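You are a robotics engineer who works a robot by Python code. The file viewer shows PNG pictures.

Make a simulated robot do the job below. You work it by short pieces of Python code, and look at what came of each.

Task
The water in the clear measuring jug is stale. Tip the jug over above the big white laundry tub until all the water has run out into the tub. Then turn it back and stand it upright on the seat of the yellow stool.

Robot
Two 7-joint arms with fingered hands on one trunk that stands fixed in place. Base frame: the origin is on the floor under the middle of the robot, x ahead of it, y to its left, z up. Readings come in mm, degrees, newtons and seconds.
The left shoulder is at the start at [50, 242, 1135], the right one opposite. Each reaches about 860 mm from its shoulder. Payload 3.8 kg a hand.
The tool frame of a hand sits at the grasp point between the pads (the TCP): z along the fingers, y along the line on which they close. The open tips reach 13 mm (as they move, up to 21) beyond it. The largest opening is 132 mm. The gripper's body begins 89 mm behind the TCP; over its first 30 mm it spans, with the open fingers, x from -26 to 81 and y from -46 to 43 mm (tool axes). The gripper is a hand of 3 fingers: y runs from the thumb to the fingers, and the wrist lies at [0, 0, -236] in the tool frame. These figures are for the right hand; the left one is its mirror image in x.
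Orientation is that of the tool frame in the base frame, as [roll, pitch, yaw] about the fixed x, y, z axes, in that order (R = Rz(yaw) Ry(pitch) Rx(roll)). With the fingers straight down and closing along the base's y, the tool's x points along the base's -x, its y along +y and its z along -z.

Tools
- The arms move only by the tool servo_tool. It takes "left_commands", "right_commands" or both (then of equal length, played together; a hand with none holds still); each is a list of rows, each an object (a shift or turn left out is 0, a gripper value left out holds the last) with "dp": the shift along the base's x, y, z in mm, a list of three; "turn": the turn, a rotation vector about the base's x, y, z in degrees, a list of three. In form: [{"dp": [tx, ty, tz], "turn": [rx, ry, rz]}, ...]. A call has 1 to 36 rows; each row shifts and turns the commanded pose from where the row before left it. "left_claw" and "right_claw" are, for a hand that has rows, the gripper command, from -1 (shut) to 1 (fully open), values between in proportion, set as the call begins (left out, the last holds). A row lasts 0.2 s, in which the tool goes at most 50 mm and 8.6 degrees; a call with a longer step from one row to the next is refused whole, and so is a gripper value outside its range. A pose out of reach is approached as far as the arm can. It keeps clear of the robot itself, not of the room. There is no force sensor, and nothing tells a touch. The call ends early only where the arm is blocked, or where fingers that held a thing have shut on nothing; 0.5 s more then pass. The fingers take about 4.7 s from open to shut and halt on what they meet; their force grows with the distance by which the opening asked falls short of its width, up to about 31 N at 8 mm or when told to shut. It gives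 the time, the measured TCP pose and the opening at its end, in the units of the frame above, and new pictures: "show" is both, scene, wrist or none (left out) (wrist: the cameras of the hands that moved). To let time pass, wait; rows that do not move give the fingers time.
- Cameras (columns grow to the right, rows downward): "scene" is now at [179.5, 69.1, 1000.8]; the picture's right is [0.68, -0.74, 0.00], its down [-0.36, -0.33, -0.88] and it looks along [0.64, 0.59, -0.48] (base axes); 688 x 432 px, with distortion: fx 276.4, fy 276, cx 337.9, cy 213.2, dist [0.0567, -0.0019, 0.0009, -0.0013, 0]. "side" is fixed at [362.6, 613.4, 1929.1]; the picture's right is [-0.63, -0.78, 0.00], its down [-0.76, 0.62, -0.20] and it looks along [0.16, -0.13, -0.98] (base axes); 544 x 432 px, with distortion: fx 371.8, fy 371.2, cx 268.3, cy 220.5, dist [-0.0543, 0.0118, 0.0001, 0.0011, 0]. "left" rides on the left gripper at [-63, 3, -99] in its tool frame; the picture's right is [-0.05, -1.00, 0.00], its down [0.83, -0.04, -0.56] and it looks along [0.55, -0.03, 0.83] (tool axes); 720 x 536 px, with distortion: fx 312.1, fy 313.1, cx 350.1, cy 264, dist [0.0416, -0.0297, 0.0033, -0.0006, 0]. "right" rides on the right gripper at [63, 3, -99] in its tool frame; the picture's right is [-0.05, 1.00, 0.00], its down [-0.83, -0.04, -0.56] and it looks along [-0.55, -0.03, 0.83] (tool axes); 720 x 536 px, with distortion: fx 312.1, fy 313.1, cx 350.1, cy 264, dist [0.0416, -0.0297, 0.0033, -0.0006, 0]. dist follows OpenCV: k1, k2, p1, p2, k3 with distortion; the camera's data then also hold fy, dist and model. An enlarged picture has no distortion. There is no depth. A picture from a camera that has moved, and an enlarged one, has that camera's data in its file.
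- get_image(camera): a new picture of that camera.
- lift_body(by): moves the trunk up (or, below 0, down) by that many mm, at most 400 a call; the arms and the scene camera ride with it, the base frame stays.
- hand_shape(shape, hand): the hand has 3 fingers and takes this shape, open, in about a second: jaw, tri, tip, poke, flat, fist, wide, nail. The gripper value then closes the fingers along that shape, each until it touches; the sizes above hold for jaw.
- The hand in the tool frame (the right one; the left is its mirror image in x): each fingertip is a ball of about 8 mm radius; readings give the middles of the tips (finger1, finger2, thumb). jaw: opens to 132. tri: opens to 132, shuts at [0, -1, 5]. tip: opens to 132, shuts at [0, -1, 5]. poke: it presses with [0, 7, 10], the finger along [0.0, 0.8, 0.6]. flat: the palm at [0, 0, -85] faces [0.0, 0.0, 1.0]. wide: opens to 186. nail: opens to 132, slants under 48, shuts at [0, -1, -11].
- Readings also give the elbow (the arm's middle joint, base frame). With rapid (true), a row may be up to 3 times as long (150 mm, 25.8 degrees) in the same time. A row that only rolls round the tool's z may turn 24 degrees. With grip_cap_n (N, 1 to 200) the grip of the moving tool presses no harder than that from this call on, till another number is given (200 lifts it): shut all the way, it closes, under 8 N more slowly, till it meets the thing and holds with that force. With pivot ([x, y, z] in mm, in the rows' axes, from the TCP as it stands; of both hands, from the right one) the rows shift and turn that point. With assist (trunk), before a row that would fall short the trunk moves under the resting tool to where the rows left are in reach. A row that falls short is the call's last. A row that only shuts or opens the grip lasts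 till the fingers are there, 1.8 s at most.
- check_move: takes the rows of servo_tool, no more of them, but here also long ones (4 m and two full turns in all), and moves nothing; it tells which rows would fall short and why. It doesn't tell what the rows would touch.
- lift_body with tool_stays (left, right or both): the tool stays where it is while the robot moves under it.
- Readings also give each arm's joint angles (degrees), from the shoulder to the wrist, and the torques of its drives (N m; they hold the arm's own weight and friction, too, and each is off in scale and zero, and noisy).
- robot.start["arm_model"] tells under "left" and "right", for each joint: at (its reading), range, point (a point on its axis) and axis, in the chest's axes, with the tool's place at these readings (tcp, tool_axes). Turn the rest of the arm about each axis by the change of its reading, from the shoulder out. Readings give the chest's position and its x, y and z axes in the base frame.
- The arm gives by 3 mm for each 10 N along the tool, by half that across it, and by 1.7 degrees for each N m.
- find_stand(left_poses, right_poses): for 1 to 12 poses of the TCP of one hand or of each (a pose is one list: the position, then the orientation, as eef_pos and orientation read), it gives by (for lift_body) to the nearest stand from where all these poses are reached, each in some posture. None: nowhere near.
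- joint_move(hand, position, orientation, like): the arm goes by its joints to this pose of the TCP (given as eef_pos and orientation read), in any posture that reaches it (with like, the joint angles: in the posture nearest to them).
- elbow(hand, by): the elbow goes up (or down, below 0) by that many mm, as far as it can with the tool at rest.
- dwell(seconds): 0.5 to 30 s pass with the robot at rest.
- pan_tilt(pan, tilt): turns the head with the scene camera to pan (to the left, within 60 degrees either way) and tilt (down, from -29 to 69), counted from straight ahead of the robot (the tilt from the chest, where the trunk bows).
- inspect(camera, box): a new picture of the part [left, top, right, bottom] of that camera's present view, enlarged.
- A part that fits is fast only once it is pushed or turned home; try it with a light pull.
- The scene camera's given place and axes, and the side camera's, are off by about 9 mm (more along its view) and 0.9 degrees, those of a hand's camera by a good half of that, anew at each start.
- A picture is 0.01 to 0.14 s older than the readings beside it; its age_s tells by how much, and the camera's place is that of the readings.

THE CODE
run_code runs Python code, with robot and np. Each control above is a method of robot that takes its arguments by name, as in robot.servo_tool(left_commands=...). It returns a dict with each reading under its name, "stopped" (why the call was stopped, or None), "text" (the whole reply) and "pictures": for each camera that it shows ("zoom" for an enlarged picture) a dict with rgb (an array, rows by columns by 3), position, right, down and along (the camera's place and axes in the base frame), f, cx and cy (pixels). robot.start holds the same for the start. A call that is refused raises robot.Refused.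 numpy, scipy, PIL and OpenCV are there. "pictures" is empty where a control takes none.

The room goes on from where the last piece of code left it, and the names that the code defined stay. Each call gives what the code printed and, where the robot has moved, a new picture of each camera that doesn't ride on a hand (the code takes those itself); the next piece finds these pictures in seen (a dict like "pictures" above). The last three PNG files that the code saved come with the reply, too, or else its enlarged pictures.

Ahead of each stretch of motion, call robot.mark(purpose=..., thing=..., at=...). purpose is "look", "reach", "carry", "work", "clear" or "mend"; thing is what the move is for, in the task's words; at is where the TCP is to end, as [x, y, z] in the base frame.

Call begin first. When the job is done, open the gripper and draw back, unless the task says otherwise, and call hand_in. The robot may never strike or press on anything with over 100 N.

Request:
begin()

```text
The code runs in /workdir/runs/start0.
t: 0.0
left_eef_pos: [273.3, 344.6, 1151.7]
left_orientation: [-179.9, 0.0, 180.0]
left_grip_width: 131.9
left_shape: jaw
left_fingertips: [[-11.7, 74.5, 6.1], [12.4, 74.8, 4.3], [-0.3, -75.6, 4.4]]
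left_joint angles: [39.1, 107.0, 24.2, 122.0, -49.0, 115.2, -36.3]
left_joint torques: [5.63, 10.38, 3.85, -2.22, 0.1, 0.04, -0.06]
left_elbow: [100.3, 542.2, 1245.2]
right_eef_pos: [365.8, 71.1, 1097.4]
right_orientation: [-179.9, 0.1, 179.8]
right_grip_width: 131.9
right_shape: jaw
right_fingertips: [[11.8, 74.1, 4.5], [-12.6, 73.7, 5.2], [0.3, -75.1, 3.6]]
right_joint angles: [131.5, 33.0, -73.2, 94.8, 116.2, -93.2, 2.4]
right_joint torques: [14.09, 4.85, 5.87, -2.98, 0.12, -0.03, -0.1]
right_elbow: [353.4, -227.1, 1303.2]
trunk travel left (down, up): [-437.0, 45.0]
chest position: [16.1, 0.1, 1140.7]
chest axes: [[0.9516, 0.0002, -0.3074], [-0.0002, 1.0, 0.0], [0.3074, 0.0001, 0.9516]]
head pan, tilt: [42.6, 29.0]
at 0 s; pictures: scene, side
```

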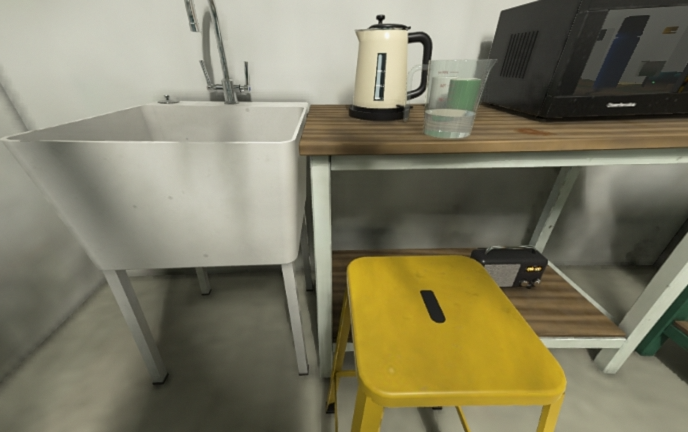

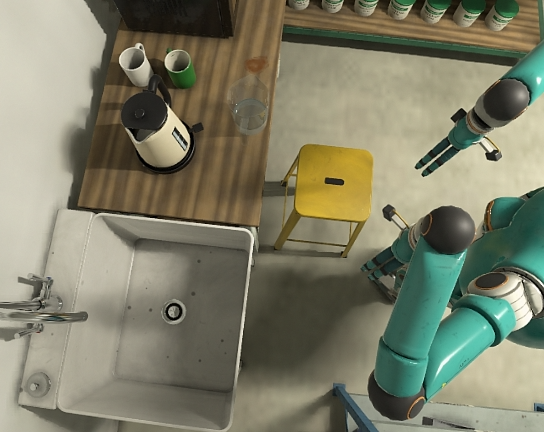

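```python
print(robot.start.keys())
print(robot.start['arm_model'])
for k,v in robot.start['pictures'].items():
    print(k,{a:b for a,b in v.items() if a!='rgb'})
z1=robot.inspect(camera='scene',box=[390,40,510,150])
z2=robot.inspect(camera='side',box=[205,60,295,150])
for z in (z1,z2):
    print({a:(b if a!='rgb' else b.shape) for a,b in z['pictures']['zoom'].items()})
```

```text
dict_keys(['stopped', 'text', 't', 'left_eef_pos', 'left_orientation', 'left_grip_width', 'left_shape', 'left_fingertips', 'left_joint angles', 'left_joint torques', 'left_elbow', 'right_eef_pos', 'right_orientation', 'right_grip_width', 'right_shape', 'right_fingertips', 'right_joint angles', 'right_joint torques', 'right_elbow', 'trunk travel left (down, up)', 'chest position', 'chest axes', 'head pan, tilt', 'pictures', 'arm_model'])
{'left': {'at': [39.14, 106.99, 24.2, 122.01, -49.02, 115.16, -36.3], 'range': [[-66.0, 170.0], [-23.0, 147.0], [-147.0, 147.0], [2.0, 144.0], [-164.0, 164.0], [-115.0, 115.0], [-172.0, 172.0]], 'point': [[20.0, 173.9, 0.0], [32.9, 241.6, 4.4], [33.1, 334.0, 32.7], [46.8, 542.0, 124.1], [90.0, 492.4, 199.0], [166.8, 344.8, 314.2], [183.7, 344.8, 261.9]], 'axis': [[0.0, -0.9553, -0.2955], [0.7756, -0.1865, 0.603], [-0.0021, -0.9561, -0.293], [0.8937, 0.1296, -0.4295], [-0.3793, 0.7296, -0.5691], [0.7669, 0.592, 0.2478], [-0.3073, -0.0002, 0.9516]], 'slides': [False, False, False, False, False, False, False], 'tcp': [239.4, 344.8, 89.3], 'tool_axes': [[-0.9516, 0.0, -0.3073], [0.0, 1.0, 0.0002], [0.3073, 0.0002, -0.9516]]}, 'right': {'at': [131.52, 32.99, -73.21, 94.8, 116.2, -93.2, 2.44], 'range': [[-66.0, 170.0], [-23.0, 147.0], [-147.0, 147.0], [2.0, 144.0], [-164.0, 164.0], [-115.0, 115.0], [-172.0, 172.0]], 'point': [[20.0, -173.9, 0.0], [35.3, -232.9, 32.4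], [105.0, -239.8, 99.1], [267.7, -226.6, 257.7], [283.5, -131.2, 282.3], [272.1, 70.7, 290.6], [289.0, 70.7, 238.3]], 'axis': [[0.0, -0.9553, 0.2955], [0.6629, -0.2213, -0.7153], [0.7204, -0.0716, 0.6898], [-0.6935, -0.0691, 0.7171], [-0.0566, 0.9976, 0.0413], [0.9506, 0.0412, 0.3077], [0.3079, 0.0009, -0.9514]], 'slides': [False, False, False, False, False, False, False], 'tcp': [344.8, 70.9, 65.8], 'tool_axes': [[-0.9514, 0.0013, -0.3079], [0.001, 1.0, 0.0012], [0.3079, 0.0009, -0.9514]]}}
scene {'position': array([ 179.5,   69.1, 1000.8]), 'right': array([ 0.6772, -0.7358,  0.    ]), 'down': array([-0.3563, -0.3279, -0.875 ]), 'along': array([ 0.6438,  0.5925, -0.4842]), 'f': 276.4, 'cx': 337.9, 'cy': 213.2, 'fy': 276.0, 'dist': array([ 0.0567, -0.0019,  0.0009, -0.0013,  0.    ]), 'model': 'radial', 'age_s': 0.072}
right {'position': array([ 302. ,   75.4, 1197.2]), 'right': array([0.0527, 0.9986, 0.001 ]), 'down': array([ 0.8296, -0.0443,  0.5567]), 'along': array([ 0.556 , -0.0285, -0.8308]), 'f': 312.1, 'cx': 350.1, 'cy': 264.0, 'fy': 313.1, 'dist': array([ 0.0416, -0.0297,  0.0033, -0.0006,  0.    ]), 'model': 'radial', 'age_s': 0.076}
left {'position': array([ 335.6,  347.6, 1252.1]), 'right': array([ 5.220e-02, -9.986e-01, -1.000e-04]), 'down': array([-0.8313, -0.0436,  0.5541]), 'along': array([-0.5533, -0.0288, -0.8325]), 'f': 312.1, 'cx': 350.1, 'cy': 264.0, 'fy': 313.1, 'dist': array([ 0.0416, -0.0297,  0.0033, -0.0006,  0.    ]), 'model': 'radial', 'age_s': 0.097}
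side {'position': array([ 362.6,  613.4, 1929.1]), 'right': array([-0.6308, -0.776 ,  0.    ]), 'down': array([-0.7597,  0.6175, -0.2037]), 'along': array([ 0.1581, -0.1285, -0.979 ]), 'f': 371.8, 'cx': 268.3, 'cy': 220.5, 'fy': 371.2, 'dist': array([-0.0543,  0.0118,  0.0001,  0.0011,  0.    ]), 'model': 'radial', 'age_s': 0.101}
{'position': array([ 179.5,   69.1, 1000.8]), 'right': array([ 0.6772, -0.7358,  0.    ]), 'down': array([-0.3563, -0.3279, -0.875 ]), 'along': array([ 0.6438,  0.5925, -0.4842]), 'f': 1110.5, 'cx': -97.5, 'cy': 682.5, 'age_s': 0.072, 'rgb': (433, 688, 3)}
{'position': array([ 362.6,  613.4, 1929.1]), 'right': array([-0.6308, -0.776 ,  0.    ]), 'down': array([-0.7597,  0.6175, -0.2037]), 'along': array([ 0.1581, -0.1285, -0.979 ]), 'f': 1759.8, 'cx': 360.1, 'cy': 770.1, 'age_s': 0.101, 'rgb': (435, 544, 3)}
at 0 s; pictures: 002_zoom.png, 003_zoom.png
```

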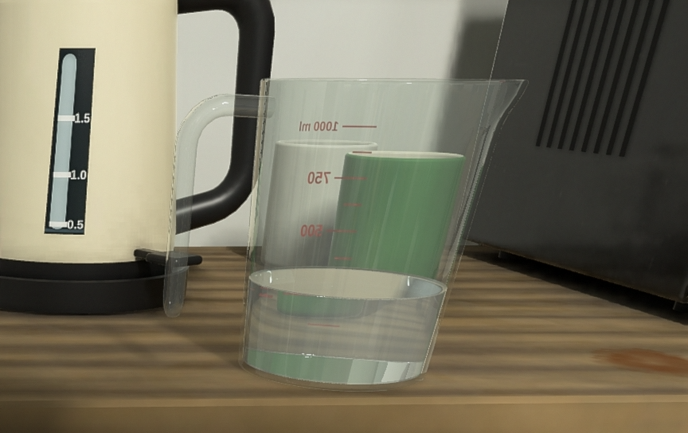

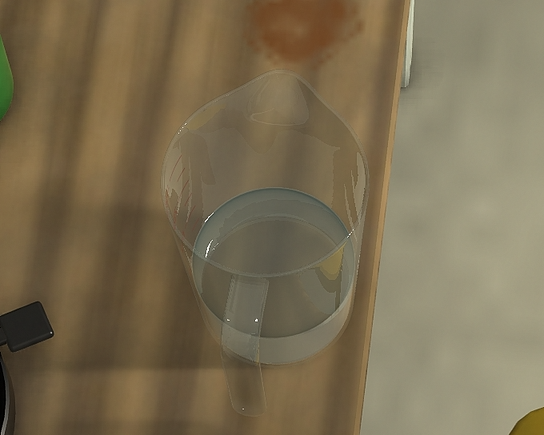

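```python
import cv2
from PIL import Image
from scipy.spatial.transform import Rotation as Rot
P0=robot.start['pictures']
def ray(c,u,v):
    if 'dist' in c and c.get('dist') is not None:
        K=np.array([[c['f'],0,c['cx']],[0,c.get('fy',c['f']),c['cy']],[0,0,1.]])
        p=cv2.undistortPointsIter(np.array([[[u,v]]],float),K,np.array(c['dist'],float),None,None,(3,100,1e-9))[0,0]
    else:
        p=[(u-c['cx'])/c['f'],(v-c['cy'])/c['f']]
    d=np.array(c['right'])*p[0]+np.array(c['down'])*p[1]+np.array(c['along'])
    return np.array(c['position'],float),d/np.linalg.norm(d)
def proj(c,P):
    P=np.atleast_2d(np.array(P,float))-c['position']
    X=np.stack([P@c['right'],P@c['down'],P@c['along']],1)
    K=np.array([[c['f'],0,c['cx']],[0,c.get('fy',c['f']),c['cy']],[0,0,1.]])
    d=np.array(c['dist'],float) if 'dist' in c else np.zeros(5)
    return cv2.projectPoints(X,np.zeros(3),np.zeros(3),K,d)[0][:,0]
def tri(*rs):
    A=np.zeros((3,3));b=np.zeros(3)
    for o,d in rs:
        M=np.eye(3)-np.outer(d,d);A+=M;b+=M@o
    p=np.linalg.solve(A,b)
    return p.round(1),[round(float(np.linalg.norm(np.cross(p-o,d))),1) for o,d in rs]
def atz(r,z):
    o,d=r;return (o+d*(z-o[2])/d[2]).round(1)
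Image.fromarray(P0['right']['rgb']).save('r0.png');Image.fromarray(P0['left']['rgb']).save('l0.png')
S=P0['scene'];D=P0['side'];Z1=z1['pictures']['zoom'];Z2=z2['pictures']['zoom']
print('spout',tri(ray(Z1,527,81),ray(Z2,284,71)))
print('handle bottom',tri(ray(Z1,172,316),ray(Z2,250,408)))
print('table corner',tri(ray(S,299,145),ray(D,259,227)))
print('stool slot',tri(ray(S,432,306),ray(D,334,181)))
print('tub near corner right',tri(ray(S,296,142),ray(D,252,232)))
print('tub near corner left',tri(ray(S,5,140),ray(D,230,428)))
```

```text
spout (array([865.6, 265.4, 997.3]), [4.9, 4.9])
handle bottom (array([754.2, 387.1, 882.2]), [5.8, 5.8])
table corner (array([538.5, 505.8, 849.5]), [0.6, 0.6])
stool slot (array([529.9, 173.6, 645.8]), [5.7, 5.7])
tub near corner right (array([543.7, 528.4, 849.5]), [4.1, 4.1])
tub near corner left (array([161.5, 912.8, 851. ]), [3.2, 3.2])
at 0 s; pictures: r0.png, l0.png
```

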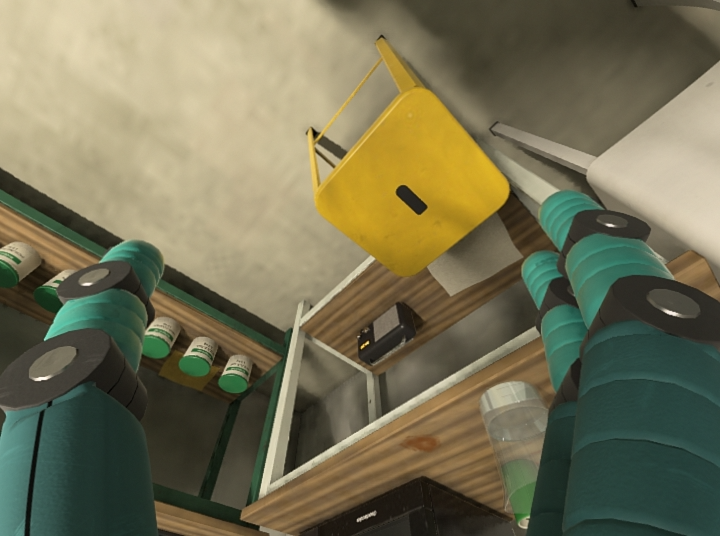

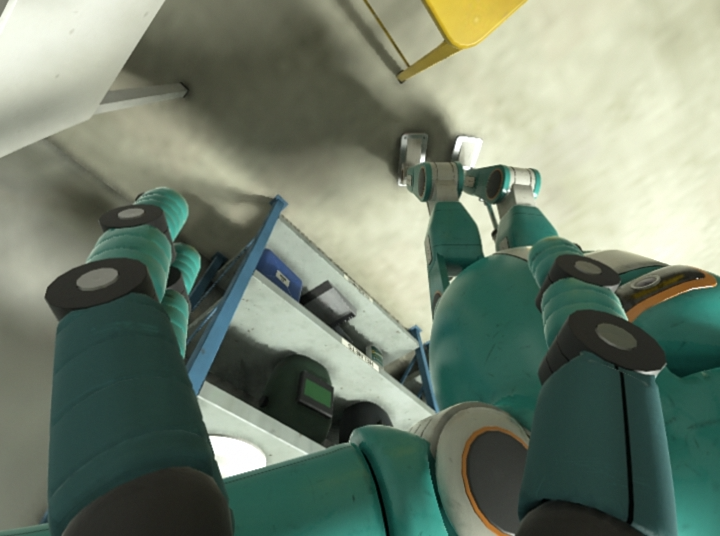

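```python
def Rtool(phi,th,roll=0):
    p,t=np.radians([phi,th])
    z=np.array([np.cos(p)*np.cos(t),np.sin(p)*np.cos(t),-np.sin(t)])
    y=np.array([-np.sin(p),np.cos(p),0]);x=np.cross(y,z)
    return np.stack([x,y,z],1)@Rot.from_euler('z',roll,degrees=True).as_matrix()
def eul(R): return [round(float(a),2) for a in Rot.from_matrix(R).as_euler('xyz',degrees=True)]
for nm,(u,v),z in [('rimL',(162,180),998),('rimR',(368,178),998),('rimB',(262,277),998),('spout',(284,71),998),('botB',(274,365),850),('botT',(276,215),853),('watL',(192,262),892),('watR',(356,262),892),('watT',(274,188),892),('watB',(274,337),892),('h root',(250,280),985),('h top',(242,321),988),('h bot',(250,408),882)]:
    print(nm,atz(ray(Z2,u,v),z))
for phi in (-45,-20,0,30,45,55,65,75):
    out=[]
    for th in (0,15,30,45):
        r=robot.find_stand(left_poses=[[812,322,930]+eul(Rtool(phi,th))])
        out.append(r.get('by',r['text']))
    print(phi,out)
print(r)
```

```text
rimL [857.3 359.6 998. ]
rimR [782.8 266.  998. ]
rimB [772.8 352.6 998. ]
spout [867.7 260.6 998. ]
botB [783.8 344.  850. ]
botT [866.  276.7 853. ]
watL [855.9 351.2 892. ]
watR [789.7 269.7 892. ]
watT [863.5 278.  892. ]
watB [782.3 342.6 892. ]
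h root [781.4 355.5 985. ]
h top [762.9 375.8 988. ]
h bot [758.  382.1 882. ]
solution.py:74: UserWarning: Gimbal lock detected. Setting third angle to zero since it is not possible to uniquely determine all angles.
-45 [-300.0, None, None, None]
-20 [-300.0, -200.0, -100.0, None]
0 [-200.0, -200.0, -100.0, -100.0]
30 [-300.0, -200.0, -100.0, None]
45 [-300.0, -200.0, -100.0, None]
55 [-300.0, None, None, None]
65 [None, None, None, None]
75 [None, None, None, None]
{'stopped': None, 'text': 'by: None', 'by': None, 'pictures': {}}
at 0 s; pictures: scene, side
```

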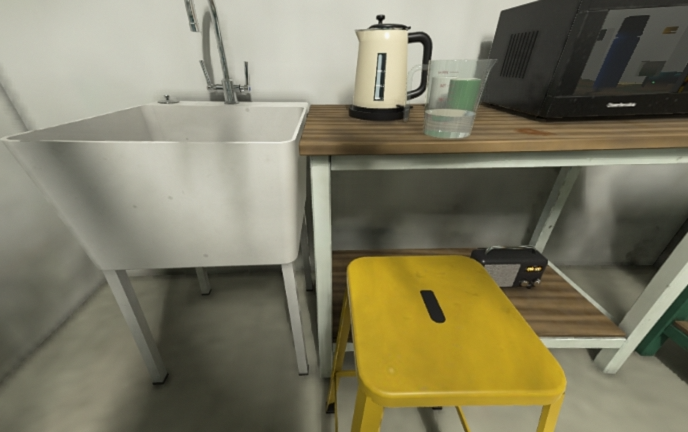

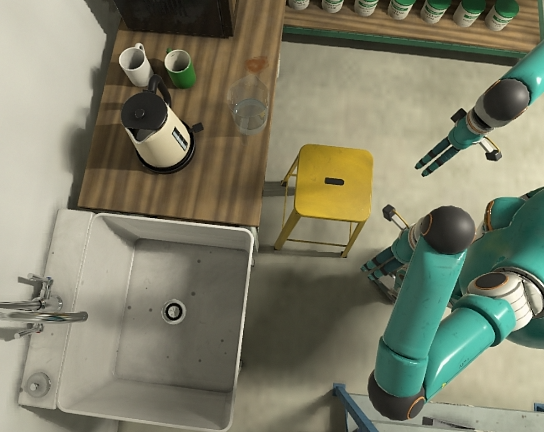

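```python
z3=robot.inspect(camera='side',box=[400,90,520,190])
z4=robot.inspect(camera='side',box=[345,195,455,295])
z5=robot.inspect(camera='right',box=[440,360,600,536])
```

```text
at 0 s; pictures: 037_zoom.png, 038_zoom.png, 039_zoom.png
```

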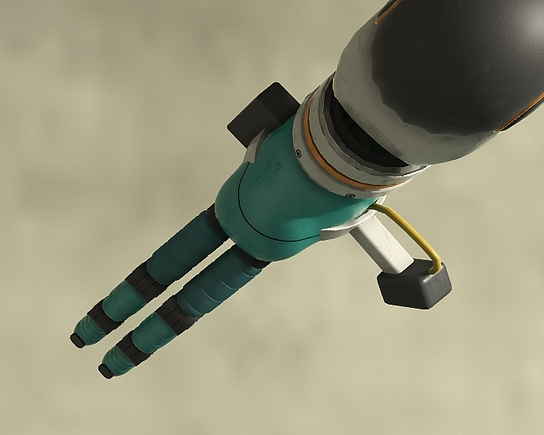

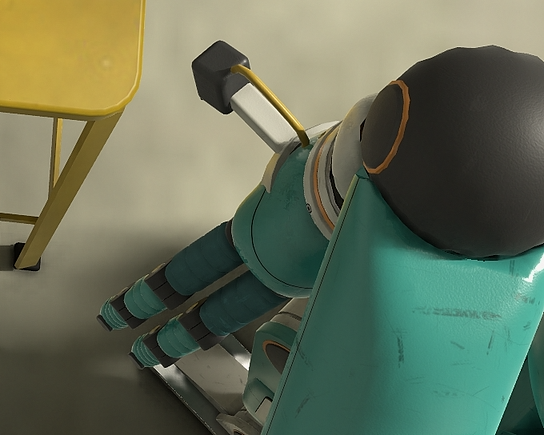

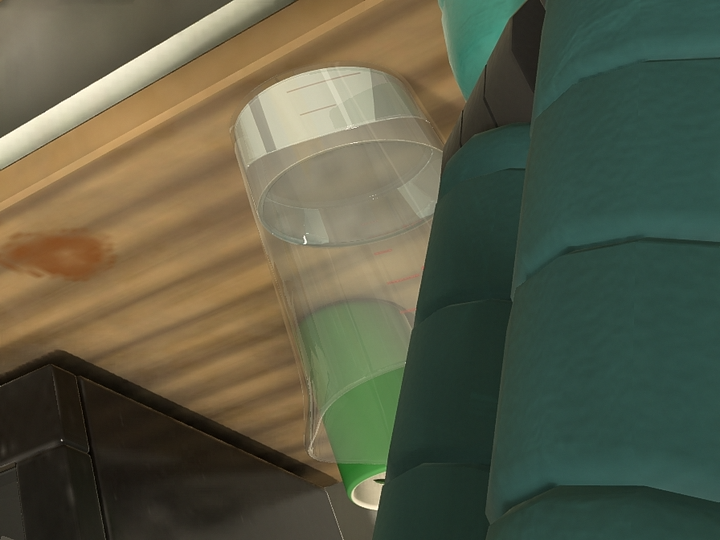

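```python
import warnings;warnings.filterwarnings('ignore')
st=robot.start
def pose(r,h='left'): return np.array(r[h+'_eef_pos'],float),Rot.from_euler('xyz',r[h+'_orientation'],degrees=True).as_matrix()
p,R=pose(st,'right')
for nm,uv,x in [('th pip',(52,363),10),('th dip',(92,276),9),('th tip',(133,265),0),('f pip',(673,303),22),('f dip',(611,220),21),('f tip',(567,217),12)]:
    o,d=ray(P0['right'],*uv);o=R.T@(o-p);d=R.T@d
    print(nm,(o+d*(x-o[0])/d[0]).round(1))
# reach probe
for z in (700,800,930,1000,1100):
    res=[]
    for x in range(780,1060,20):
        res.append((x,robot.find_stand(left_poses=[[x,242,z]+eul(Rtool(0,0.5))])['by']))
    print(z,res)
```

```text
th pip [ 10.  -64.7 -53.4]
th dip [  9.  -80.4 -18.2]
th tip [  0.  -82.6   1.6]
f pip [ 22.   62.6 -54.9]
f dip [ 21.   75.8 -18.9]
f tip [12.  78.2  1.8]
700 [(780, -200.0), (800, -300.0), (820, -300.0), (840, -300.0), (860, -400.0), (880, -400.0), (900, -400.0), (920, -400.0), (940, -400.0), (960, -400.0), (980, None), (1000, None), (1020, None), (1040, None)]
800 [(780, -200.0), (800, -200.0), (820, -300.0), (840, -300.0), (860, -300.0), (880, -400.0), (900, -400.0), (920, -400.0), (940, -400.0), (960, -400.0), (980, None), (1000, None), (1020, None), (1040, None)]
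930 [(780, -100.0), (800, -100.0), (820, -200.0), (840, -300.0), (860, -300.0), (880, -300.0), (900, -300.0), (920, -300.0), (940, None), (960, None), (980, None), (1000, None), (1020, None), (1040, None)]
1000 [(780, -100.0), (800, -100.0), (820, -200.0), (840, -200.0), (860, -200.0), (880, -200.0), (900, -200.0), (920, -300.0), (940, None), (960, None), (980, None), (1000, None), (1020, None), (1040, None)]
1100 [(780, 0.0), (800, -100.0), (820, -100.0), (840, -100.0), (860, -100.0), (880, -100.0), (900, -100.0), (920, None), (940, None), (960, None), (980, None), (1000, None), (1020, None), (1040, None)]
at 0 s; pictures: scene, side
```

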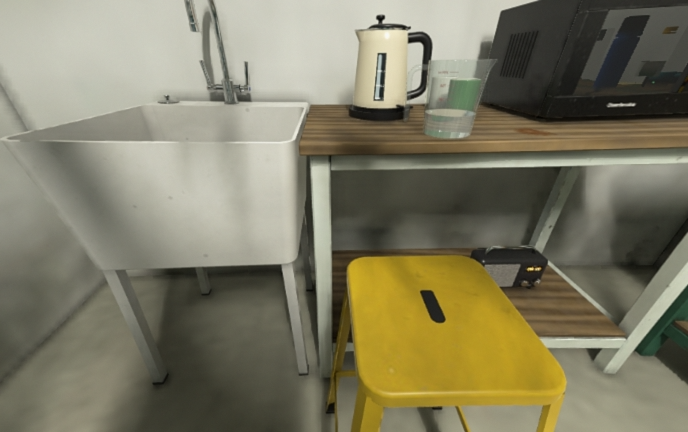

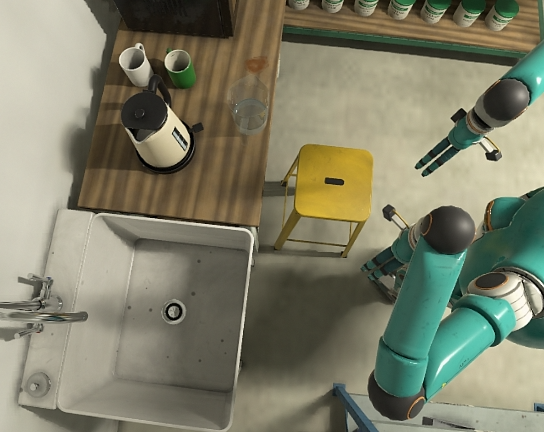

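```python
from scipy.optimize import least_squares
AM=st['arm_model']
def fk(q,h,cp,cA):
    m=AM[h];T=np.eye(4);pts=[]
    for i in range(7):
        a=np.array(m['axis'][i]);a=a/np.linalg.norm(a);p=np.array(m['point'][i])
        pts.append(T[:3,:3]@p+T[:3,3])
        Ri=Rot.from_rotvec(a*np.radians(q[i]-m['at'][i])).as_matrix()
        Ti=np.eye(4);Ti[:3,:3]=Ri;Ti[:3,3]=p-Ri@p;T=T@Ti
    p=T[:3,:3]@np.array(m['tcp'])+T[:3,3];R=T[:3,:3]@np.array(m['tool_axes']).T
    C=np.array(cA).T
    return C@p+cp,C@R,np.array(pts)@C.T+cp
cp0=np.array(st['chest position']);cA0=np.array(st['chest axes'])
print(fk(st['left_joint angles'],'left',cp0,cA0))
def ik(p,R,q0,cp,cA,h='left',w=0.01):
    rg=np.array(AM[h]['range']);q0=np.clip(q0,rg[:,0]+.1,rg[:,1]-.1)
    def f(q):
        a,b,_=fk(q,h,cp,cA)
        return np.r_[a-p,Rot.from_matrix(b@R.T).as_rotvec()*300,w*(q-q0)]
    s=least_squares(f,q0,bounds=(rg[:,0],rg[:,1]))
    return s.x,np.linalg.norm(s.fun[:6])
for x in (780,820,860,900):
    q,e=ik(np.array([x,242,1100.]),Rtool(0,0),np.array(st['left_joint angles']),cp0,cA0);print(x,q.round(),round(e,1))
L=P0['left'];Rr=P0['right']
print('shelf foot',atz(ray(L,278,200),0),atz(ray(D,338,388),0))
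for uv in [(302,145),(373,149),(370,221),(294,215)]: print('seat',atz(ray(D,*uv),646))
for uv in [(420,80),(517,192),(405,282),(308,205),(411,199)]: print('seat R',atz(ray(Rr,*uv),646))
print('slot',tri(ray(S,432,306),ray(D,334,181),ray(Rr,411,199)),tri(ray(S,432,306),ray(Rr,411,199)))
for uv in [(96,215),(250,234),(228,428),(58,408)]: print('tub',atz(ray(D,*uv),850))
print('tap tip',tri(ray(S,194,30),ray(D,83,317)))
print('tub bottom edge',tri(ray(S,292,263),ray(Rr,588,172)))
print('kettle',atz(ray(D,168,148),860),atz(ray(D,198,127),880))
```

```text
(array([ 271.1341275 ,  345.11001406, 1151.99229766]), array([[-1.00000557e+00, -3.63615931e-04, -1.37516719e-03],
       [-4.46991947e-04,  9.99999772e-01,  6.40570399e-04],
       [ 1.37488009e-03,  6.65119311e-04, -1.00000543e+00]]), array([[  35.09722   ,  174.004     , 1134.552     ],
       [  48.69873445,  241.70967715, 1134.76878854],
       [  57.56350243,  334.1087739 , 1161.65270467],
       [  98.65469938,  542.1125433 , 1244.43818791],
       [ 162.85201496,  492.54693252, 1302.38917415],
       [ 271.48471214,  345.00590527, 1388.32409594],
       [ 271.41938329,  345.03012509, 1333.36040072]]))
780 [  97.  -21.   87.   88. -164.   45. -172.] 18.2
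820 [  98.  -15.   86.   75. -164.   38. -172.] 15.6
860 [  98.   -7.   85.   60. -164.   30. -172.] 10.9
900 [ 100.    3.   84.   38. -164.   19. -172.] 2.1
shelf foot [-188.2  625.8    0. ] [-192.4  625.1    0. ]
seat [712.6 168.7 646. ]
seat [535.6 -25.4 646. ]
seat [341.6 167.1 646. ]
seat [527.9 361.9 646. ]
seat R [341.5 180.1 646. ]
seat R [528.7 369.7 646. ]
seat R [724.9 175.  646. ]
seat R [533.2 -15.7 646. ]
seat R [531.6 177.5 646. ]
slot (array([530. , 174.9, 647.2]), [5.5, 6.2, 2.5]) (array([536.6, 180.4, 633.7]), [0.6, 0.6])
tub [877.5 863.9 850. ]
tub [539.3 539.2 850. ]
tub [161.4 917.5 850. ]
tub [ 492.7 1255.9  850. ]
tap tip (array([ 593.9,  975. , 1060.1]), [2.2, 2.2])
tub bottom edge (array([558.3, 604.5, 480.2]), [3.2, 3.2])
kettle [907.8 568.9 860. ] [895.  458.1 880. ]
at 0 s; pictures: none, as the robot has not moved
```

```python
def chest(px,pz,pitch):
    c,s=np.cos(np.radians(pitch)),np.sin(np.radians(pitch))
    return np.array([px,0,pz]),np.array([[c,0,-s],[0,1,0],[s,0,c]])
cp,cA=chest(48,910,26)
rng=np.random.default_rng(0);rg=np.array(AM['left']['range'])
def sols(p,R,cp,cA,n=25):
    out=[]
    for i in range(n):
        q,e=ik(np.array(p,float),R,rng.uniform(rg[:,0],rg[:,1]),cp,cA,w=0.002)
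        if e<1: out.append((q.round(),fk(q,'left',cp,cA)[2][3].round()))
    out.sort(key=lambda a:(a[0][5]>0,a[1][2]))
    for o in out: print('  ',*o)
def Rpour(phi,th,tilt):
    ax=np.array([np.cos(np.radians(phi)),np.sin(np.radians(phi)),0])
    return Rot.from_rotvec(ax*np.radians(tilt)).as_matrix()@Rtool(phi,th)
for nm,p,R in [('grasp',[823,316,925],Rtool(45,15)),('tub',[450,830,990],Rtool(55,15)),('pour',[450,830,990],Rpour(55,15,125)),('stool',[533,175,722],Rtool(0,15)),('stool-30',[533,175,722],Rtool(-30,15))]:
    print(nm);sols(p,R,cp,cA,16)
```

```text
grasp
   [104.  36. -39.  55.  -8. -85. 156.] [413. 289. 890.]
   [142.   1. 139.  55. 164. -28. 171.] [ 371.   94. 1019.]
   [ 134.   43. -116.   55.   50.  -73. -172.] [ 396.  284. 1029.]
   [ 134.   43. -116.   55.   50.  -73. -172.] [ 396.  284. 1029.]
   [ 98.  21.  -4.  55. 142.  79. -40.] [410. 233. 844.]
   [106.  -0.  44.  55. 100.  57. -53.] [395. 131. 854.]
   [101.  32. -29.  55. 164.  84. -28.] [413. 277. 874.]
   [ 114.   44.  -69.   55. -164.   84.  -10.] [409. 309. 946.]
   [ 114.   44.  -69.   55. -164.   84.  -10.] [409. 309. 946.]
tub
   [ 53.  64.  58.  87.   7. -78.  91.] [225. 513. 799.]
   [ 64.  59.  61.  88.  -1. -79.  80.] [269. 487. 801.]
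   [ 72.  55.  64.  88.  -6. -78.  72.] [299. 466. 811.]
   [ 35.  72.  55.  87.  19. -75. 107.] [159. 545. 819.]
   [109.  45.  84.  89. -30. -66.  35.] [385. 377. 932.]
   [ 142.  130. -102.   89.   40.  -52.  144.] [ 48. 551. 964.]
   [-51.  92.  85.  84.  42. -51. 151.] [ 40. 556. 986.]
   [166.  54. 114.  88. -41. -29. -26.] [ 275.  367. 1159.]
   [  39.   70.   55.   87. -164.   76.  -76.] [174. 538. 811.]
   [  29.   75.   55.   86. -158.   73.  -68.] [139. 552. 830.]
   [  86.   50.   71.   88.  164.   76. -122.] [344. 430. 843.]
   [ 114.   45.   86.   89.  148.   64. -149.] [387. 370. 951.]
   [ -43.   91.   81.   84. -139.   52.  -32.] [ 43. 559. 972.]
   [ -43.   91.   80.   84. -139.   53.  -32.] [ 43. 559. 972.]
   [170.  56. 116.  88. 141.  27. 147.] [ 260.  374. 1167.]
pour
   [ 81.  35.  77.  94. -12. -39. -69.] [357. 372. 780.]
   [ 97.  33.  89.  95.  -4. -37. -98.] [394. 338. 847.]
   [ 142.  126. -120.   94.   -4.  -62.   63.] [ 68. 553. 964.]
   [ 122.  124. -107.   94.   -1.  -62.   70.] [ 71. 549. 991.]
   [ 94. 123. -86.  95.   3. -62.  78.] [  78.  541. 1021.]
   [ 80. 124. -76.  94.   4. -62.  81.] [  83.  535. 1034.]
   [ 42. 129. -52.  93.  10. -60.  95.] [ 108.  510. 1078.]
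   [ 42. 129. -51.  93.  10. -60.  95.] [ 109.  510. 1079.]
   [ 42.  54.  51.  93. 162.  52. 172.] [197. 494. 735.]
   [ 70.  39.  69.  94. 164.  42. 130.] [318. 404. 746.]
   [  31.   63.   46.   93.  164.   56. -172.] [150. 526. 762.]
   [ 137.   43.  117.   94. -164.   43.   11.] [ 375.  331. 1051.]
   [  15.  139.  -42.   92. -164.   57.  -67.] [ 155.  468. 1116.]
stool
   [ 27.   7. -11. 141. -18. -68. 107.] [106. 261. 577.]
   [ 25.  -4.  -6. 140. -16. -64.  95.] [ 89. 203. 578.]
   [ 28.  12. -13. 141. -19. -69. 113.] [115. 288. 581.]
   [ 24. -23.   2. 140. -11. -59.  72.] [ 74. 107. 605.]
   [ 24. -23.   2. 140. -11. -59.  72.] [ 74. 107. 605.]
   [ 24. -23.   2. 140. -11. -59.  72.] [ 74. 107. 605.]
   [ 58.  61. -54. 142. -15. -89. 172.] [263. 470. 760.]
   [ 58.  61. -54. 142. -15. -89. 172.] [263. 470. 760.]
   [ 138.   45. -147.  141.    4.  -98. -115.] [ 388.  301. 1042.]
   [ 25.  -5.  -6. 140. 164.  64. -86.] [ 88. 201. 578.]
   [ 38.  39. -29. 141. 161.  80. -37.] [185. 411. 645.]
   [ 55.  59. -50. 142. 164.  88. -11.] [254. 467. 744.]
stool-30
   [ 31.  -2.  22. 136.  40. -77.  59.] [126. 224. 580.]
   [ 27.  13.  13. 136.  41. -65.  73.] [113. 309. 585.]
   [ 24.  43.  -2. 136.  33. -46. 104.] [119. 450. 655.]
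   [ 42.  82. -37. 137.  -8. -34. 172.] [184. 541. 836.]
   [  56.   88.  -55.  137.  -19.  -37. -172.] [205. 540. 879.]
   [  75.   91.  -78.  138.  -27.  -40. -160.] [223. 533. 914.]
   [ 119.   87. -130.  137.  -40.  -49. -140.] [267. 500. 984.]
   [ 122.   86. -133.  137.  -41.  -50. -138.] [272. 496. 990.]
   [ -36.  147.   22.  131.  -41.  -59. -117.] [ 287.  425. 1045.]
   [ -36.  147.   22.  131.  -41.  -59. -117.] [ 287.  425. 1045.]
   [  27.   60.  -12.  136. -159.   37.  -52.] [138. 506. 722.]
   [  28.   64.  -15.  136. -164.   36.  -44.] [146. 517. 743.]
   [  28.   64.  -15.  136. -164.   36.  -44.] [146. 517. 743.]
   [ 51.  86. -49. 137. 164.  36.   4.] [199. 541. 867.]
   [ 72.  91. -74. 138. 154.  39.  18.] [220. 535. 909.]
at 0 s; pictures: none, as the robot has not moved
```

```python
robot.mark(purpose='reach',thing='clear measuring jug',at=[273,345,922])
r=robot.lift_body(by=-230);print(r['text'])
print(robot.check_move(right_commands=[{'dp':[0,-270,0]}])['text'])
```

```text
t: 4.0
left_eef_pos: [315.2, 345.1, 843.9]
left_orientation: [179.9, -18.6, 179.9]
left_grip_width: 131.9
left_shape: jaw
left_fingertips: [[-11.7, 74.5, 6.1], [12.4, 74.8, 4.3], [-0.3, -75.6, 4.4]]
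left_joint angles: [27.8, 107.4, 36.7, 121.8, -49.1, 115.1, -36.2]
left_joint torques: [5.53, 10.25, 4.86, -1.51, 0.29, 0.22, -0.07]
left_elbow: [179.7, 542.6, 988.5]
right_eef_pos: [364.5, 70.1, 866.6]
right_orientation: [-180.0, 0.1, 179.8]
right_grip_width: 131.9
right_shape: jaw
right_fingertips: [[11.8, 74.1, 4.5], [-12.6, 73.7, 5.2], [0.3, -75.1, 3.6]]
right_joint angles: [135.0, 26.7, -50.7, 103.5, 105.1, -113.6, 21.5]
right_joint torques: [13.56, 3.7, 5.98, -1.63, 0.11, -0.03, -0.1]
right_elbow: [438.4, -190.3, 978.9]
trunk travel left (down, up): [-207.0, 275.0]
chest position: [73.2, 0.4, 913.6]
chest axes: [[0.7906, 0.0, -0.6123], [0.0, 1.0, 0.0], [0.6123, 0.0, 0.7906]]
head pan, tilt: [34.6, 29.0]
the left hand was carried 43.0 mm aside
every row is in reach
right fingertips at the last pose, as now bent (base frame): [[353.0, -125.0, 862.0], [377.0, -125.0, 862.0], [365.0, -274.0, 863.0]]
at 4 s; pictures: scene, side
```

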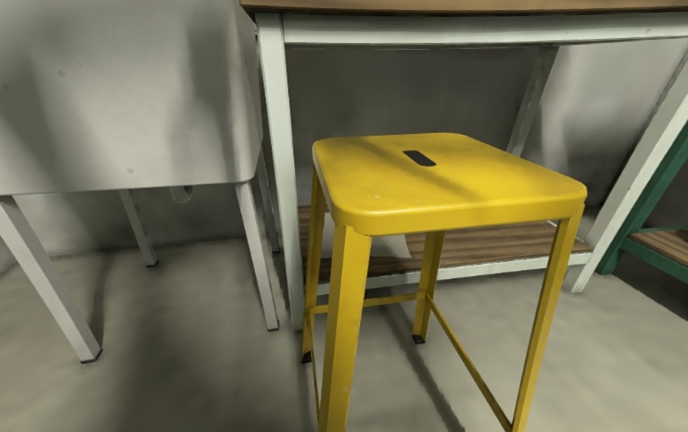

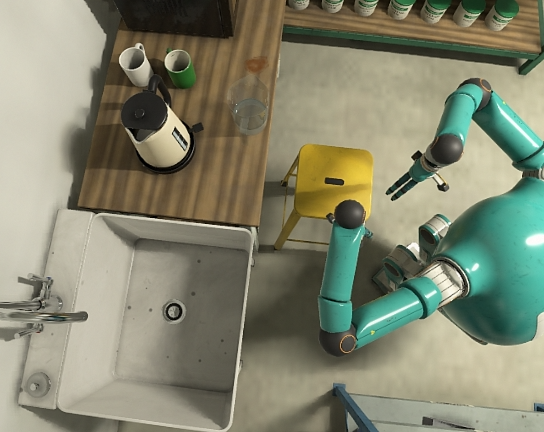

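```python
cp=np.array(r['chest position']);cA=np.array(r['chest axes']);qnow=np.array(r['left_joint angles'])
print(fk(qnow,'left',cp,cA))
S2=seen['scene'];print({a:b for a,b in S2.items() if a!='rgb'})
print('slot',tri(ray(S,432,306),ray(S2,419,158),ray(Rr,411,199)),tri(ray(S2,419,158),ray(D,334,181)))
Rg=Rtool(46,12);G=np.array([823,316,925.]);PRE=G-150*Rg[:,2];print(PRE)
for nm,p,R in [('pre',PRE,Rg),('grasp',G,Rg),('tub',[425,895,990],Rtool(50,12)),('pour',[425,895,990],Rpour(50,12,125)),('stool',[533,175,715],Rtool(-20,12))]:
    print(nm);sols(p,R,cp,cA,20)
```

```text
(array([315.98275954, 345.03266743, 843.03710291]), array([[-9.47934302e-01,  6.88825081e-05, -3.18364671e-01],
       [-7.93321718e-04,  9.99996883e-01,  2.40516457e-03],
       [ 3.18363677e-01,  2.50382146e-03, -9.47931270e-01]]), array([[  89.012     ,  174.3       ,  901.354     ],
       [  97.94583675,  242.6584098 ,  897.30795391],
       [ 115.47001845,  334.88763685,  920.22801379],
       [ 182.06692502,  542.30843311,  986.15798381],
       [ 261.26838574,  492.47624377, 1020.50897783],
       [ 391.2463432 ,  344.5115578 , 1067.05415105],
       [ 373.75764455,  344.63275137, 1014.94936394]]))
{'position': array([167.4,  57.9, 756.9]), 'right': array([ 0.5673, -0.8235,  0.    ]), 'down': array([-0.3987, -0.2747, -0.875 ]), 'along': array([ 0.7206,  0.4963, -0.4842]), 'f': 276.4, 'cx': 337.9, 'cy': 213.2, 'fy': 276.0, 'dist': array([ 0.0567, -0.0019,  0.0009, -0.0013,  0.    ]), 'model': 'radial', 'age_s': 0.084}
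slot (array([534.2, 178.3, 638.3]), [2.2, 2.3, 0.8]) (array([532.2, 171.3, 641.6]), [4.1, 4.1])
[721.07823724 210.45692503 956.18675362]
pre
   [ 104.   21.  -19.   87.  -40. -108.  135.] [425. 218. 803.]
   [111. -23.  38.  87. -91. -64. 116.] [336.  16. 810.]
   [111. -23.  38.  87. -91. -64. 116.] [336.  16. 810.]
   [ 140.   50.  -87.   88.   31. -113. -172.] [ 422.  309. 1011.]
   [ 146.   50.  -97.   88.   38. -109. -167.] [ 414.  303. 1036.]
   [ 168.   39. -134.   88.   64.  -90. -151.] [ 372.  242. 1127.]
   [101.   4.   0.  87. 119.  94. -57.] [398. 140. 774.]
   [110. -22.  36.  87.  90.  65. -64.] [340.  22. 805.]
   [111. -23.  38.  87.  89.  64. -64.] [336.  16. 810.]
   [ 135.   49.  -79.   88. -156.  115.    3.] [427. 311. 987.]
   [ 153.   48. -107.   88. -135.  105.   18.] [ 405.  293. 1063.]
   [ 161.   45. -120.   88. -126.   98.   24.] [ 390.  273. 1096.]
grasp
   [106.   9.  21.  66. -63. -69. 128.] [418. 166. 803.]
   [107.   7.  24.  66. -66. -67. 127.] [416. 158. 805.]
   [104.  23.  -3.  65. -43. -81. 137.] [427. 232. 809.]
   [109.   3.  32.  66. -73. -62. 125.] [412. 136. 812.]
   [110.   1.  35.  66. -75. -60. 124.] [410. 128. 815.]
   [104.  27. -10.  65. -36. -84. 141.] [430. 252. 817.]
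   [ 159.   39. -147.   66.   64.  -67. -157.] [ 402.  251. 1080.]
   [105.  13.  13.  65. 123.  73. -50.] [421. 188. 802.]
   [104.  16.   8.  65. 128.  76. -48.] [424. 203. 802.]
   [109.   3.  32.  66. 108.  63. -55.] [412. 137. 811.]
   [117.  -6.  54.  66.  91.  50. -58.] [401.  90. 842.]
   [135. -11.  91.  67.  56.  31. -49.] [387.  49. 916.]
   [ 148.   49. -117.   66. -137.   80.   13.] [ 415.  306. 1034.]
tub
   [ 62.  70.  76.  76.  16. -71.  71.] [239. 525. 814.]
   [ 64.  70.  76.  76.  15. -72.  70.] [244. 523. 815.]
   [ 90.  66.  80.  76.  -1. -74.  50.] [316. 487. 853.]
   [101.  65.  83.  77.  -8. -74.  41.] [340. 471. 883.]
   [170.  66. 100.  76. -46. -48. -13.] [ 301.  428. 1108.]
   [ 61. 142. -76.  76. -32.  -6. -90.] [ 102.  485. 1110.]
   [ 24. 147. -75.  75. -60. -25. -30.] [ 192.  446. 1131.]
   [  43.   74.   75.   76. -153.   66.  -95.] [179. 546. 815.]
   [  37.   75.   74.   75. -150.   65.  -91.] [163. 550. 819.]
   [ -16.   82.   81.   75. -131.   44.  -62.] [ 54. 565. 910.]
   [ 114.   64.   86.   77.  163.   71. -150.] [358. 455. 923.]
   [ -32.   82.   85.   74. -128.   38.  -54.] [ 40. 561. 944.]
   [ -43.   83.   88.   74. -127.   33.  -47.] [ 34. 557. 971.]
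   [  73.  140.  -77.   76. -160.    6.   29.] [  82.  497. 1093.]
   [  72.  140.  -77.   76. -164.    6.   34.] [  84.  496. 1095.]
   [  72.  140.  -77.   76. -164.    6.   34.] [  84.  496. 1095.]
   [ 65. 141. -76.  76. 164.   6.  71.] [  95.  490. 1104.]
   [ 62. 141. -76.  76. 151.   6.  86.] [ 100.  487. 1108.]
pour
   [ 47.  61.  70.  85.   8. -44. -31.] [195. 515. 749.]
   [ 66.  56.  77.  85.   9. -47. -55.] [271. 480. 754.]
   [ 73.  55.  79.  85.   8. -48. -63.] [294. 469. 763.]
   [ 83.  54.  83.  85.   8. -49. -76.] [328. 452. 785.]
   [ 99.  53.  90.  85.   6. -51. -95.] [370. 428. 836.]
   [  0.  75.  65.  83.   3. -40.  26.] [ 64. 561. 847.]
   [ 134.   57.  104.   85.   -0.  -53. -137.] [387. 405. 986.]
   [104. 134. -92.  85.  -7. -38.  90.] [  63.  532. 1027.]
   [  8. 147. -65.  84.  -6. -45. 165.] [ 238.  441. 1109.]
stool
   [ 29.  17.   5. 143.  20. -55.  89.] [ 87. 322. 584.]
   [ 41. -23.  29. 143.  30. -74.  45.] [112. 105. 604.]
   [ 31.  49. -10. 143.   0. -48. 133.] [131. 468. 667.]
   [ 138.   75. -147.  144.  -36.  -79. -137.] [350. 451. 987.]
   [ -31.  147.   27.  139.  -30.  -77. -128.] [ 333.  420. 1012.]
   [ -31.  147.   27.  139.  -30.  -77. -128.] [ 333.  420. 1012.]
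   [ -31.  147.   27.  139.  -30.  -77. -128.] [ 333.  420. 1012.]
   [  29.   16.    5.  143. -159.   55.  -92.] [ 87. 316. 582.]
   [ 41.  72. -29. 143. 164.  52. -13.] [190. 525. 767.]
   [ 41.  72. -29. 143. 164.  52. -13.] [190. 525. 767.]
   [ 51.  80. -42. 144. 159.  55.  -1.] [217. 533. 811.]
   [ 51.  80. -42. 144. 159.  55.  -1.] [217. 533. 811.]
   [ 51.  80. -42. 144. 159.  55.  -1.] [217. 533. 811.]
   [ 51.  80. -42. 144. 159.  55.  -1.] [217. 533. 811.]
   [-58. 133.  57. 137. 149.  67.  34.] [289. 486. 951.]
at 4 s; pictures: none, as the robot has not moved
```

```python
nrm=np.array([.7071,.7071,0]);E0=np.array([538.5,505.8,0])
HP=np.array([[x,y,z] for x in(-25,25) for y in(-84,84) for z in(13,-55)]+[[-85,0,-99],[0,0,0]],float)
def trace(q0,q1,n=12):
    p0=fk(q0,'left',cp,cA)[0];p1=fk(q1,'left',cp,cA)[0];u=(p1-p0)/np.linalg.norm(p1-p0)
    for s in np.linspace(0,1,n+1):
        p,R,pts=fk(q0+(q1-q0)*s,'left',cp,cA);H=HP@R.T+p
        print(round(s,2),p.round(),'z',R[:,2].round(2),'over edge',((H-E0)@nrm).max().round(),'minz',H[:,2].min().round(),'wr',pts[5].round(),'el',pts[3].round(),'dev',np.linalg.norm(np.cross(p-p0,u)).round())
qpre,e=ik(PRE,Rg,np.array([100,12,-8,87,-52,-100,127.]),cp,cA);print(qpre,e)
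trace(qnow,qpre)
```

```text
[ 101.72110963   11.7437356    -8.13634288   86.89564294  -52.78425345
 -100.60593117  127.42135884] 5.375444307710408e-05
0.0 [316. 345. 843.] z [-0.32  0.   -0.95] over edge -183.0 minz 823.0 wr [ 391.  345. 1067.] el [182. 542. 986.] dev 0.0
0.08 [377. 286. 845.] z [-0.09 -0.41 -0.91] over edge -163.0 minz 798.0 wr [ 398.  382. 1060.] el [181. 552. 943.] dev 41.0
0.17 [443. 241. 885.] z [ 0.15 -0.72 -0.68] over edge -137.0 minz 812.0 wr [ 408.  411. 1045.] el [189. 554. 899.] dev 59.0
0.25 [506. 222. 949.] z [ 0.35 -0.88 -0.32] over edge -117.0 minz 867.0 wr [ 423.  430. 1024.] el [204. 547. 857.] dev 73.0
0.33 [ 562.  233. 1020.] z [ 0.5  -0.86  0.08] over edge -82.0 minz 944.0 wr [ 444.  437. 1000.] el [226. 531. 818.] dev 106.0
0.42 [ 608.  268. 1078.] z [ 0.59 -0.69  0.43] over edge -27.0 minz 962.0 wr [470. 431. 977.] el [254. 507. 785.] dev 152.0
0.5 [ 649.  315. 1113.] z [ 0.64 -0.4   0.66] over edge 30.0 minz 986.0 wr [498. 410. 957.] el [284. 474. 759.] dev 193.0
0.58 [ 685.  357. 1119.] z [ 0.67 -0.08  0.74] over edge 82.0 minz 1014.0 wr [527. 375. 944.] el [316. 435. 742.] dev 219.0
0.67 [ 717.  380. 1101.] z [0.69 0.23 0.68] over edge 106.0 minz 1000.0 wr [554. 326. 939.] el [346. 389. 733.] dev 222.0
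0.75 [ 742.  377. 1066.] z [0.71 0.47 0.52] over edge 100.0 minz 967.0 wr [573. 266. 943.] el [373. 339. 734.] dev 201.0
0.83 [ 755.  344. 1025.] z [0.73 0.62 0.29] over edge 65.0 minz 946.0 wr [583. 197. 957.] el [394. 285. 743.] dev 154.0
0.92 [750. 286. 986.] z [0.72 0.69 0.03] over edge 8.0 minz 940.0 wr [580. 122. 978.] el [407. 230. 760.] dev 85.0
1.0 [721. 210. 956.] z [ 0.68  0.7  -0.21] over edge -60.0 minz 929.0 wr [ 560.   44. 1005.] el [411. 175. 782.] dev 0.0
at 4 s; pictures: none, as the robot has not moved
```

```python
def score(q0,q1,n=12):
    P=[];oe=-1e9;mz=1e9
    for s in np.linspace(0,1,n+1):
        p,R,pts=fk(q0+(q1-q0)*s,'left',cp,cA);H=HP@R.T+p;P.append(p);oe=max(oe,((H-E0)@nrm).max());mz=min(mz,H[:,2].min())
    P=np.array(P);u=(P[-1]-P[0]);u/=np.linalg.norm(u)
    return oe.round(),mz.round(),np.linalg.norm(np.cross(P-P[0],u),axis=1).max().round(),(np.linalg.norm(np.diff(P,axis=0),axis=1).sum()+np.linalg.norm(P[-1]-PRE)).round()
res=[]
for pos in ([620,170,960],[640,150,960],[600,200,960],[650,190,980],[580,220,920]):
  for phi in (-30,-15,0,15):
    for th in (15,35):
        q,e=ik(np.array(pos,float),Rtool(phi,th),np.array([70,40,-10,125,-20,-60,120.]),cp,cA)
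        if e<1: res.append((pos,phi,th,q.round(),score(qnow,q)))
res.sort(key=lambda a:a[4][3])
for a in res: print(*a)
```

```text
[640, 150, 960] 15 15 [  95.   19.  -12.  122.  -23. -112.  115.] (np.float64(-31.0), np.float64(792.0), np.float64(221.0), np.float64(949.0))
[650, 190, 980] 15 15 [  96.   25.   -8.  121.  -15. -112.  115.] (np.float64(-15.0), np.float64(796.0), np.float64(223.0), np.float64(951.0))
[640, 150, 960] -15 15 [ 87.  39.  -1. 128.  26. -95. 117.] (np.float64(-38.0), np.float64(800.0), np.float64(236.0), np.float64(955.0))
[650, 190, 980] -15 15 [ 87.  45.   4. 124.  34. -93. 115.] (np.float64(-14.0), np.float64(803.0), np.float64(243.0), np.float64(955.0))
[620, 170, 960] -15 15 [ 85.  43.   2. 132.  30. -96. 119.] (np.float64(-47.0), np.float64(800.0), np.float64(237.0), np.float64(956.0))
[650, 190, 980] 15 35 [ 120.   58.  -37.  109.   43. -115.  155.] (np.float64(-1.0), np.float64(807.0), np.float64(211.0), np.float64(956.0))
[650, 190, 980] 0 15 [  92.   34.   -2.  126.    9. -105.  116.] (np.float64(-14.0), np.float64(799.0), np.float64(235.0), np.float64(957.0))
[640, 150, 960] 0 15 [  91.   28.   -7.  127.    1. -107.  117.] (np.float64(-35.0), np.float64(795.0), np.float64(230.0), np.float64(959.0))
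[580, 220, 920] -15 15 [ 69.  51.  12. 141.  38. -90. 121.] (np.float64(-65.0), np.float64(800.0), np.float64(248.0), np.float64(959.0))
[620, 170, 960] 15 15 [  93.   19.  -10.  127.  -23. -115.  112.] (np.float64(-42.0), np.float64(792.0), np.float64(222.0), np.float64(963.0))
[600, 200, 960] 15 35 [ 122.   67.  -43.  122.   53. -115.  167.] (np.float64(-60.0), np.float64(807.0), np.float64(212.0), np.float64(965.0))
[620, 170, 960] 0 15 [  90.   31.   -5.  132.    4. -110.  117.] (np.float64(-44.0), np.float64(796.0), np.float64(231.0), np.float64(966.0))
[600, 200, 960] -15 15 [ 81.  48.   7. 135.  37. -96. 120.] (np.float64(-54.0), np.float64(802.0), np.float64(240.0), np.float64(966.0))
[640, 150, 960] -30 15 [ 83.  47.   4. 123.  48. -81. 109.] (np.float64(-31.0), np.float64(804.0), np.float64(247.0), np.float64(970.0))
[620, 170, 960] -30 15 [ 79.  50.   8. 126.  52. -82. 110.] (np.float64(-39.0), np.float64(805.0), np.float64(247.0), np.float64(971.0))
[580, 220, 920] 0 15 [  77.   38.    2.  143.   12. -109.  120.] (np.float64(-63.0), np.float64(794.0), np.float64(240.0), np.float64(979.0))
[580, 220, 920] 15 35 [ 112.   70.  -38.  130.   51. -115.  169.] (np.float64(-71.0), np.float64(805.0), np.float64(236.0), np.float64(980.0))
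[600, 200, 960] 0 15 [  88.   35.   -0.  137.   10. -112.  117.] (np.float64(-49.0), np.float64(797.0), np.float64(235.0), np.float64(984.0))
[600, 200, 960] -30 15 [ 75.  53.  15. 129.  58. -83. 108.] (np.float64(-39.0), np.float64(806.0), np.float64(252.0), np.float64(990.0))
[650, 190, 980] -30 15 [ 83.  49.  10. 118.  54. -82. 103.] (np.float64(4.0), np.float64(808.0), np.float64(259.0), np.float64(990.0))
[580, 220, 920] -30 15 [ 63.  53.  21. 133.  59. -78. 106.] (np.float64(-48.0), np.float64(804.0), np.float64(261.0), np.float64(994.0))
[580, 220, 920] 15 15 [  82.   19.   -4.  140.  -22. -115.  105.] (np.float64(-64.0), np.float64(788.0), np.float64(234.0), np.float64(997.0))
[620, 170, 960] 0 35 [ 108.   54.  -20.  119.   43. -115.  143.] (np.float64(-30.0), np.float64(806.0), np.float64(238.0), np.float64(1003.0))
[600, 200, 960] 15 15 [  91.   15.   -2.  133.  -26. -115.  101.] (np.float64(-39.0), np.float64(791.0), np.float64(234.0), np.float64(1004.0))
[600, 200, 960] 0 35 [ 104.   60.  -16.  124.   49. -115.  144.] (np.float64(-36.0), np.float64(807.0), np.float64(241.0), np.float64(1010.0))
[640, 150, 960] 0 35 [ 109.   48.  -21.  115.   37. -115.  140.] (np.float64(-11.0), np.float64(805.0), np.float64(247.0), np.float64(1014.0))
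[650, 190, 980] 0 35 [ 107.   50.  -14.  112.   38. -115.  132.] (np.float64(17.0), np.float64(807.0), np.float64(251.0), np.float64(1022.0))
[580, 220, 920] 0 35 [  94.   60.   -9.  132.   47. -115.  144.] (np.float64(-46.0), np.float64(804.0), np.float64(261.0), np.float64(1025.0))
[620, 170, 960] -15 35 [ 100.   44.   -2.  119.   43. -115.  120.] (np.float64(-2.0), np.float64(807.0), np.float64(279.0), np.float64(1081.0))
[600, 200, 960] -15 35 [  97.   50.    2.  123.   50. -115.  122.] (np.float64(-9.0), np.float64(808.0), np.float64(272.0), np.float64(1081.0))
[580, 220, 920] -15 35 [  87.   49.    8.  130.   50. -115.  120.] (np.float64(-17.0), np.float64(806.0), np.float64(289.0), np.float64(1098.0))
[640, 150, 960] -15 35 [ 101.   38.   -2.  115.   36. -115.  116.] (np.float64(15.0), np.float64(806.0), np.float64(292.0), np.float64(1100.0))
[650, 190, 980] -15 35 [ 102.   41.    3.  111.   39. -115.  111.] (np.float64(44.0), np.float64(809.0), np.float64(295.0), np.float64(1109.0))
[580, 220, 920] -30 35 [  82.   53.   14.  124.   65. -105.  108.] (np.float64(-5.0), np.float64(809.0), np.float64(298.0), np.float64(1119.0))
[620, 170, 960] -30 35 [  97.   44.    6.  115.   55. -110.  106.] (np.float64(16.0), np.float64(810.0), np.float64(302.0), np.float64(1129.0))
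[600, 200, 960] -30 35 [  93.   49.   10.  118.   61. -110.  107.] (np.float64(11.0), np.float64(811.0), np.float64(294.0), np.float64(1130.0))
[640, 150, 960] -30 35 [  99.   41.    4.  111.   50. -109.  105.] (np.float64(29.0), np.float64(809.0), np.float64(309.0), np.float64(1138.0))
[650, 190, 980] -30 35 [ 100.   44.    8.  106.   53. -109.   99.] (np.float64(59.0), np.float64(813.0), np.float64(313.0), np.float64(1148.0))
[640, 150, 960] 15 35 [ 109.   -7.   15.  110.  -45. -115.   85.] (np.float64(74.0), np.float64(801.0), np.float64(343.0), np.float64(1214.0))
[620, 170, 960] 15 35 [ 109.  -10.   19.  115.  -50. -115.   78.] (np.float64(59.0), np.float64(801.0), np.float64(346.0), np.float64(1237.0))
at 4 s; pictures: none, as the robot has not moved
```

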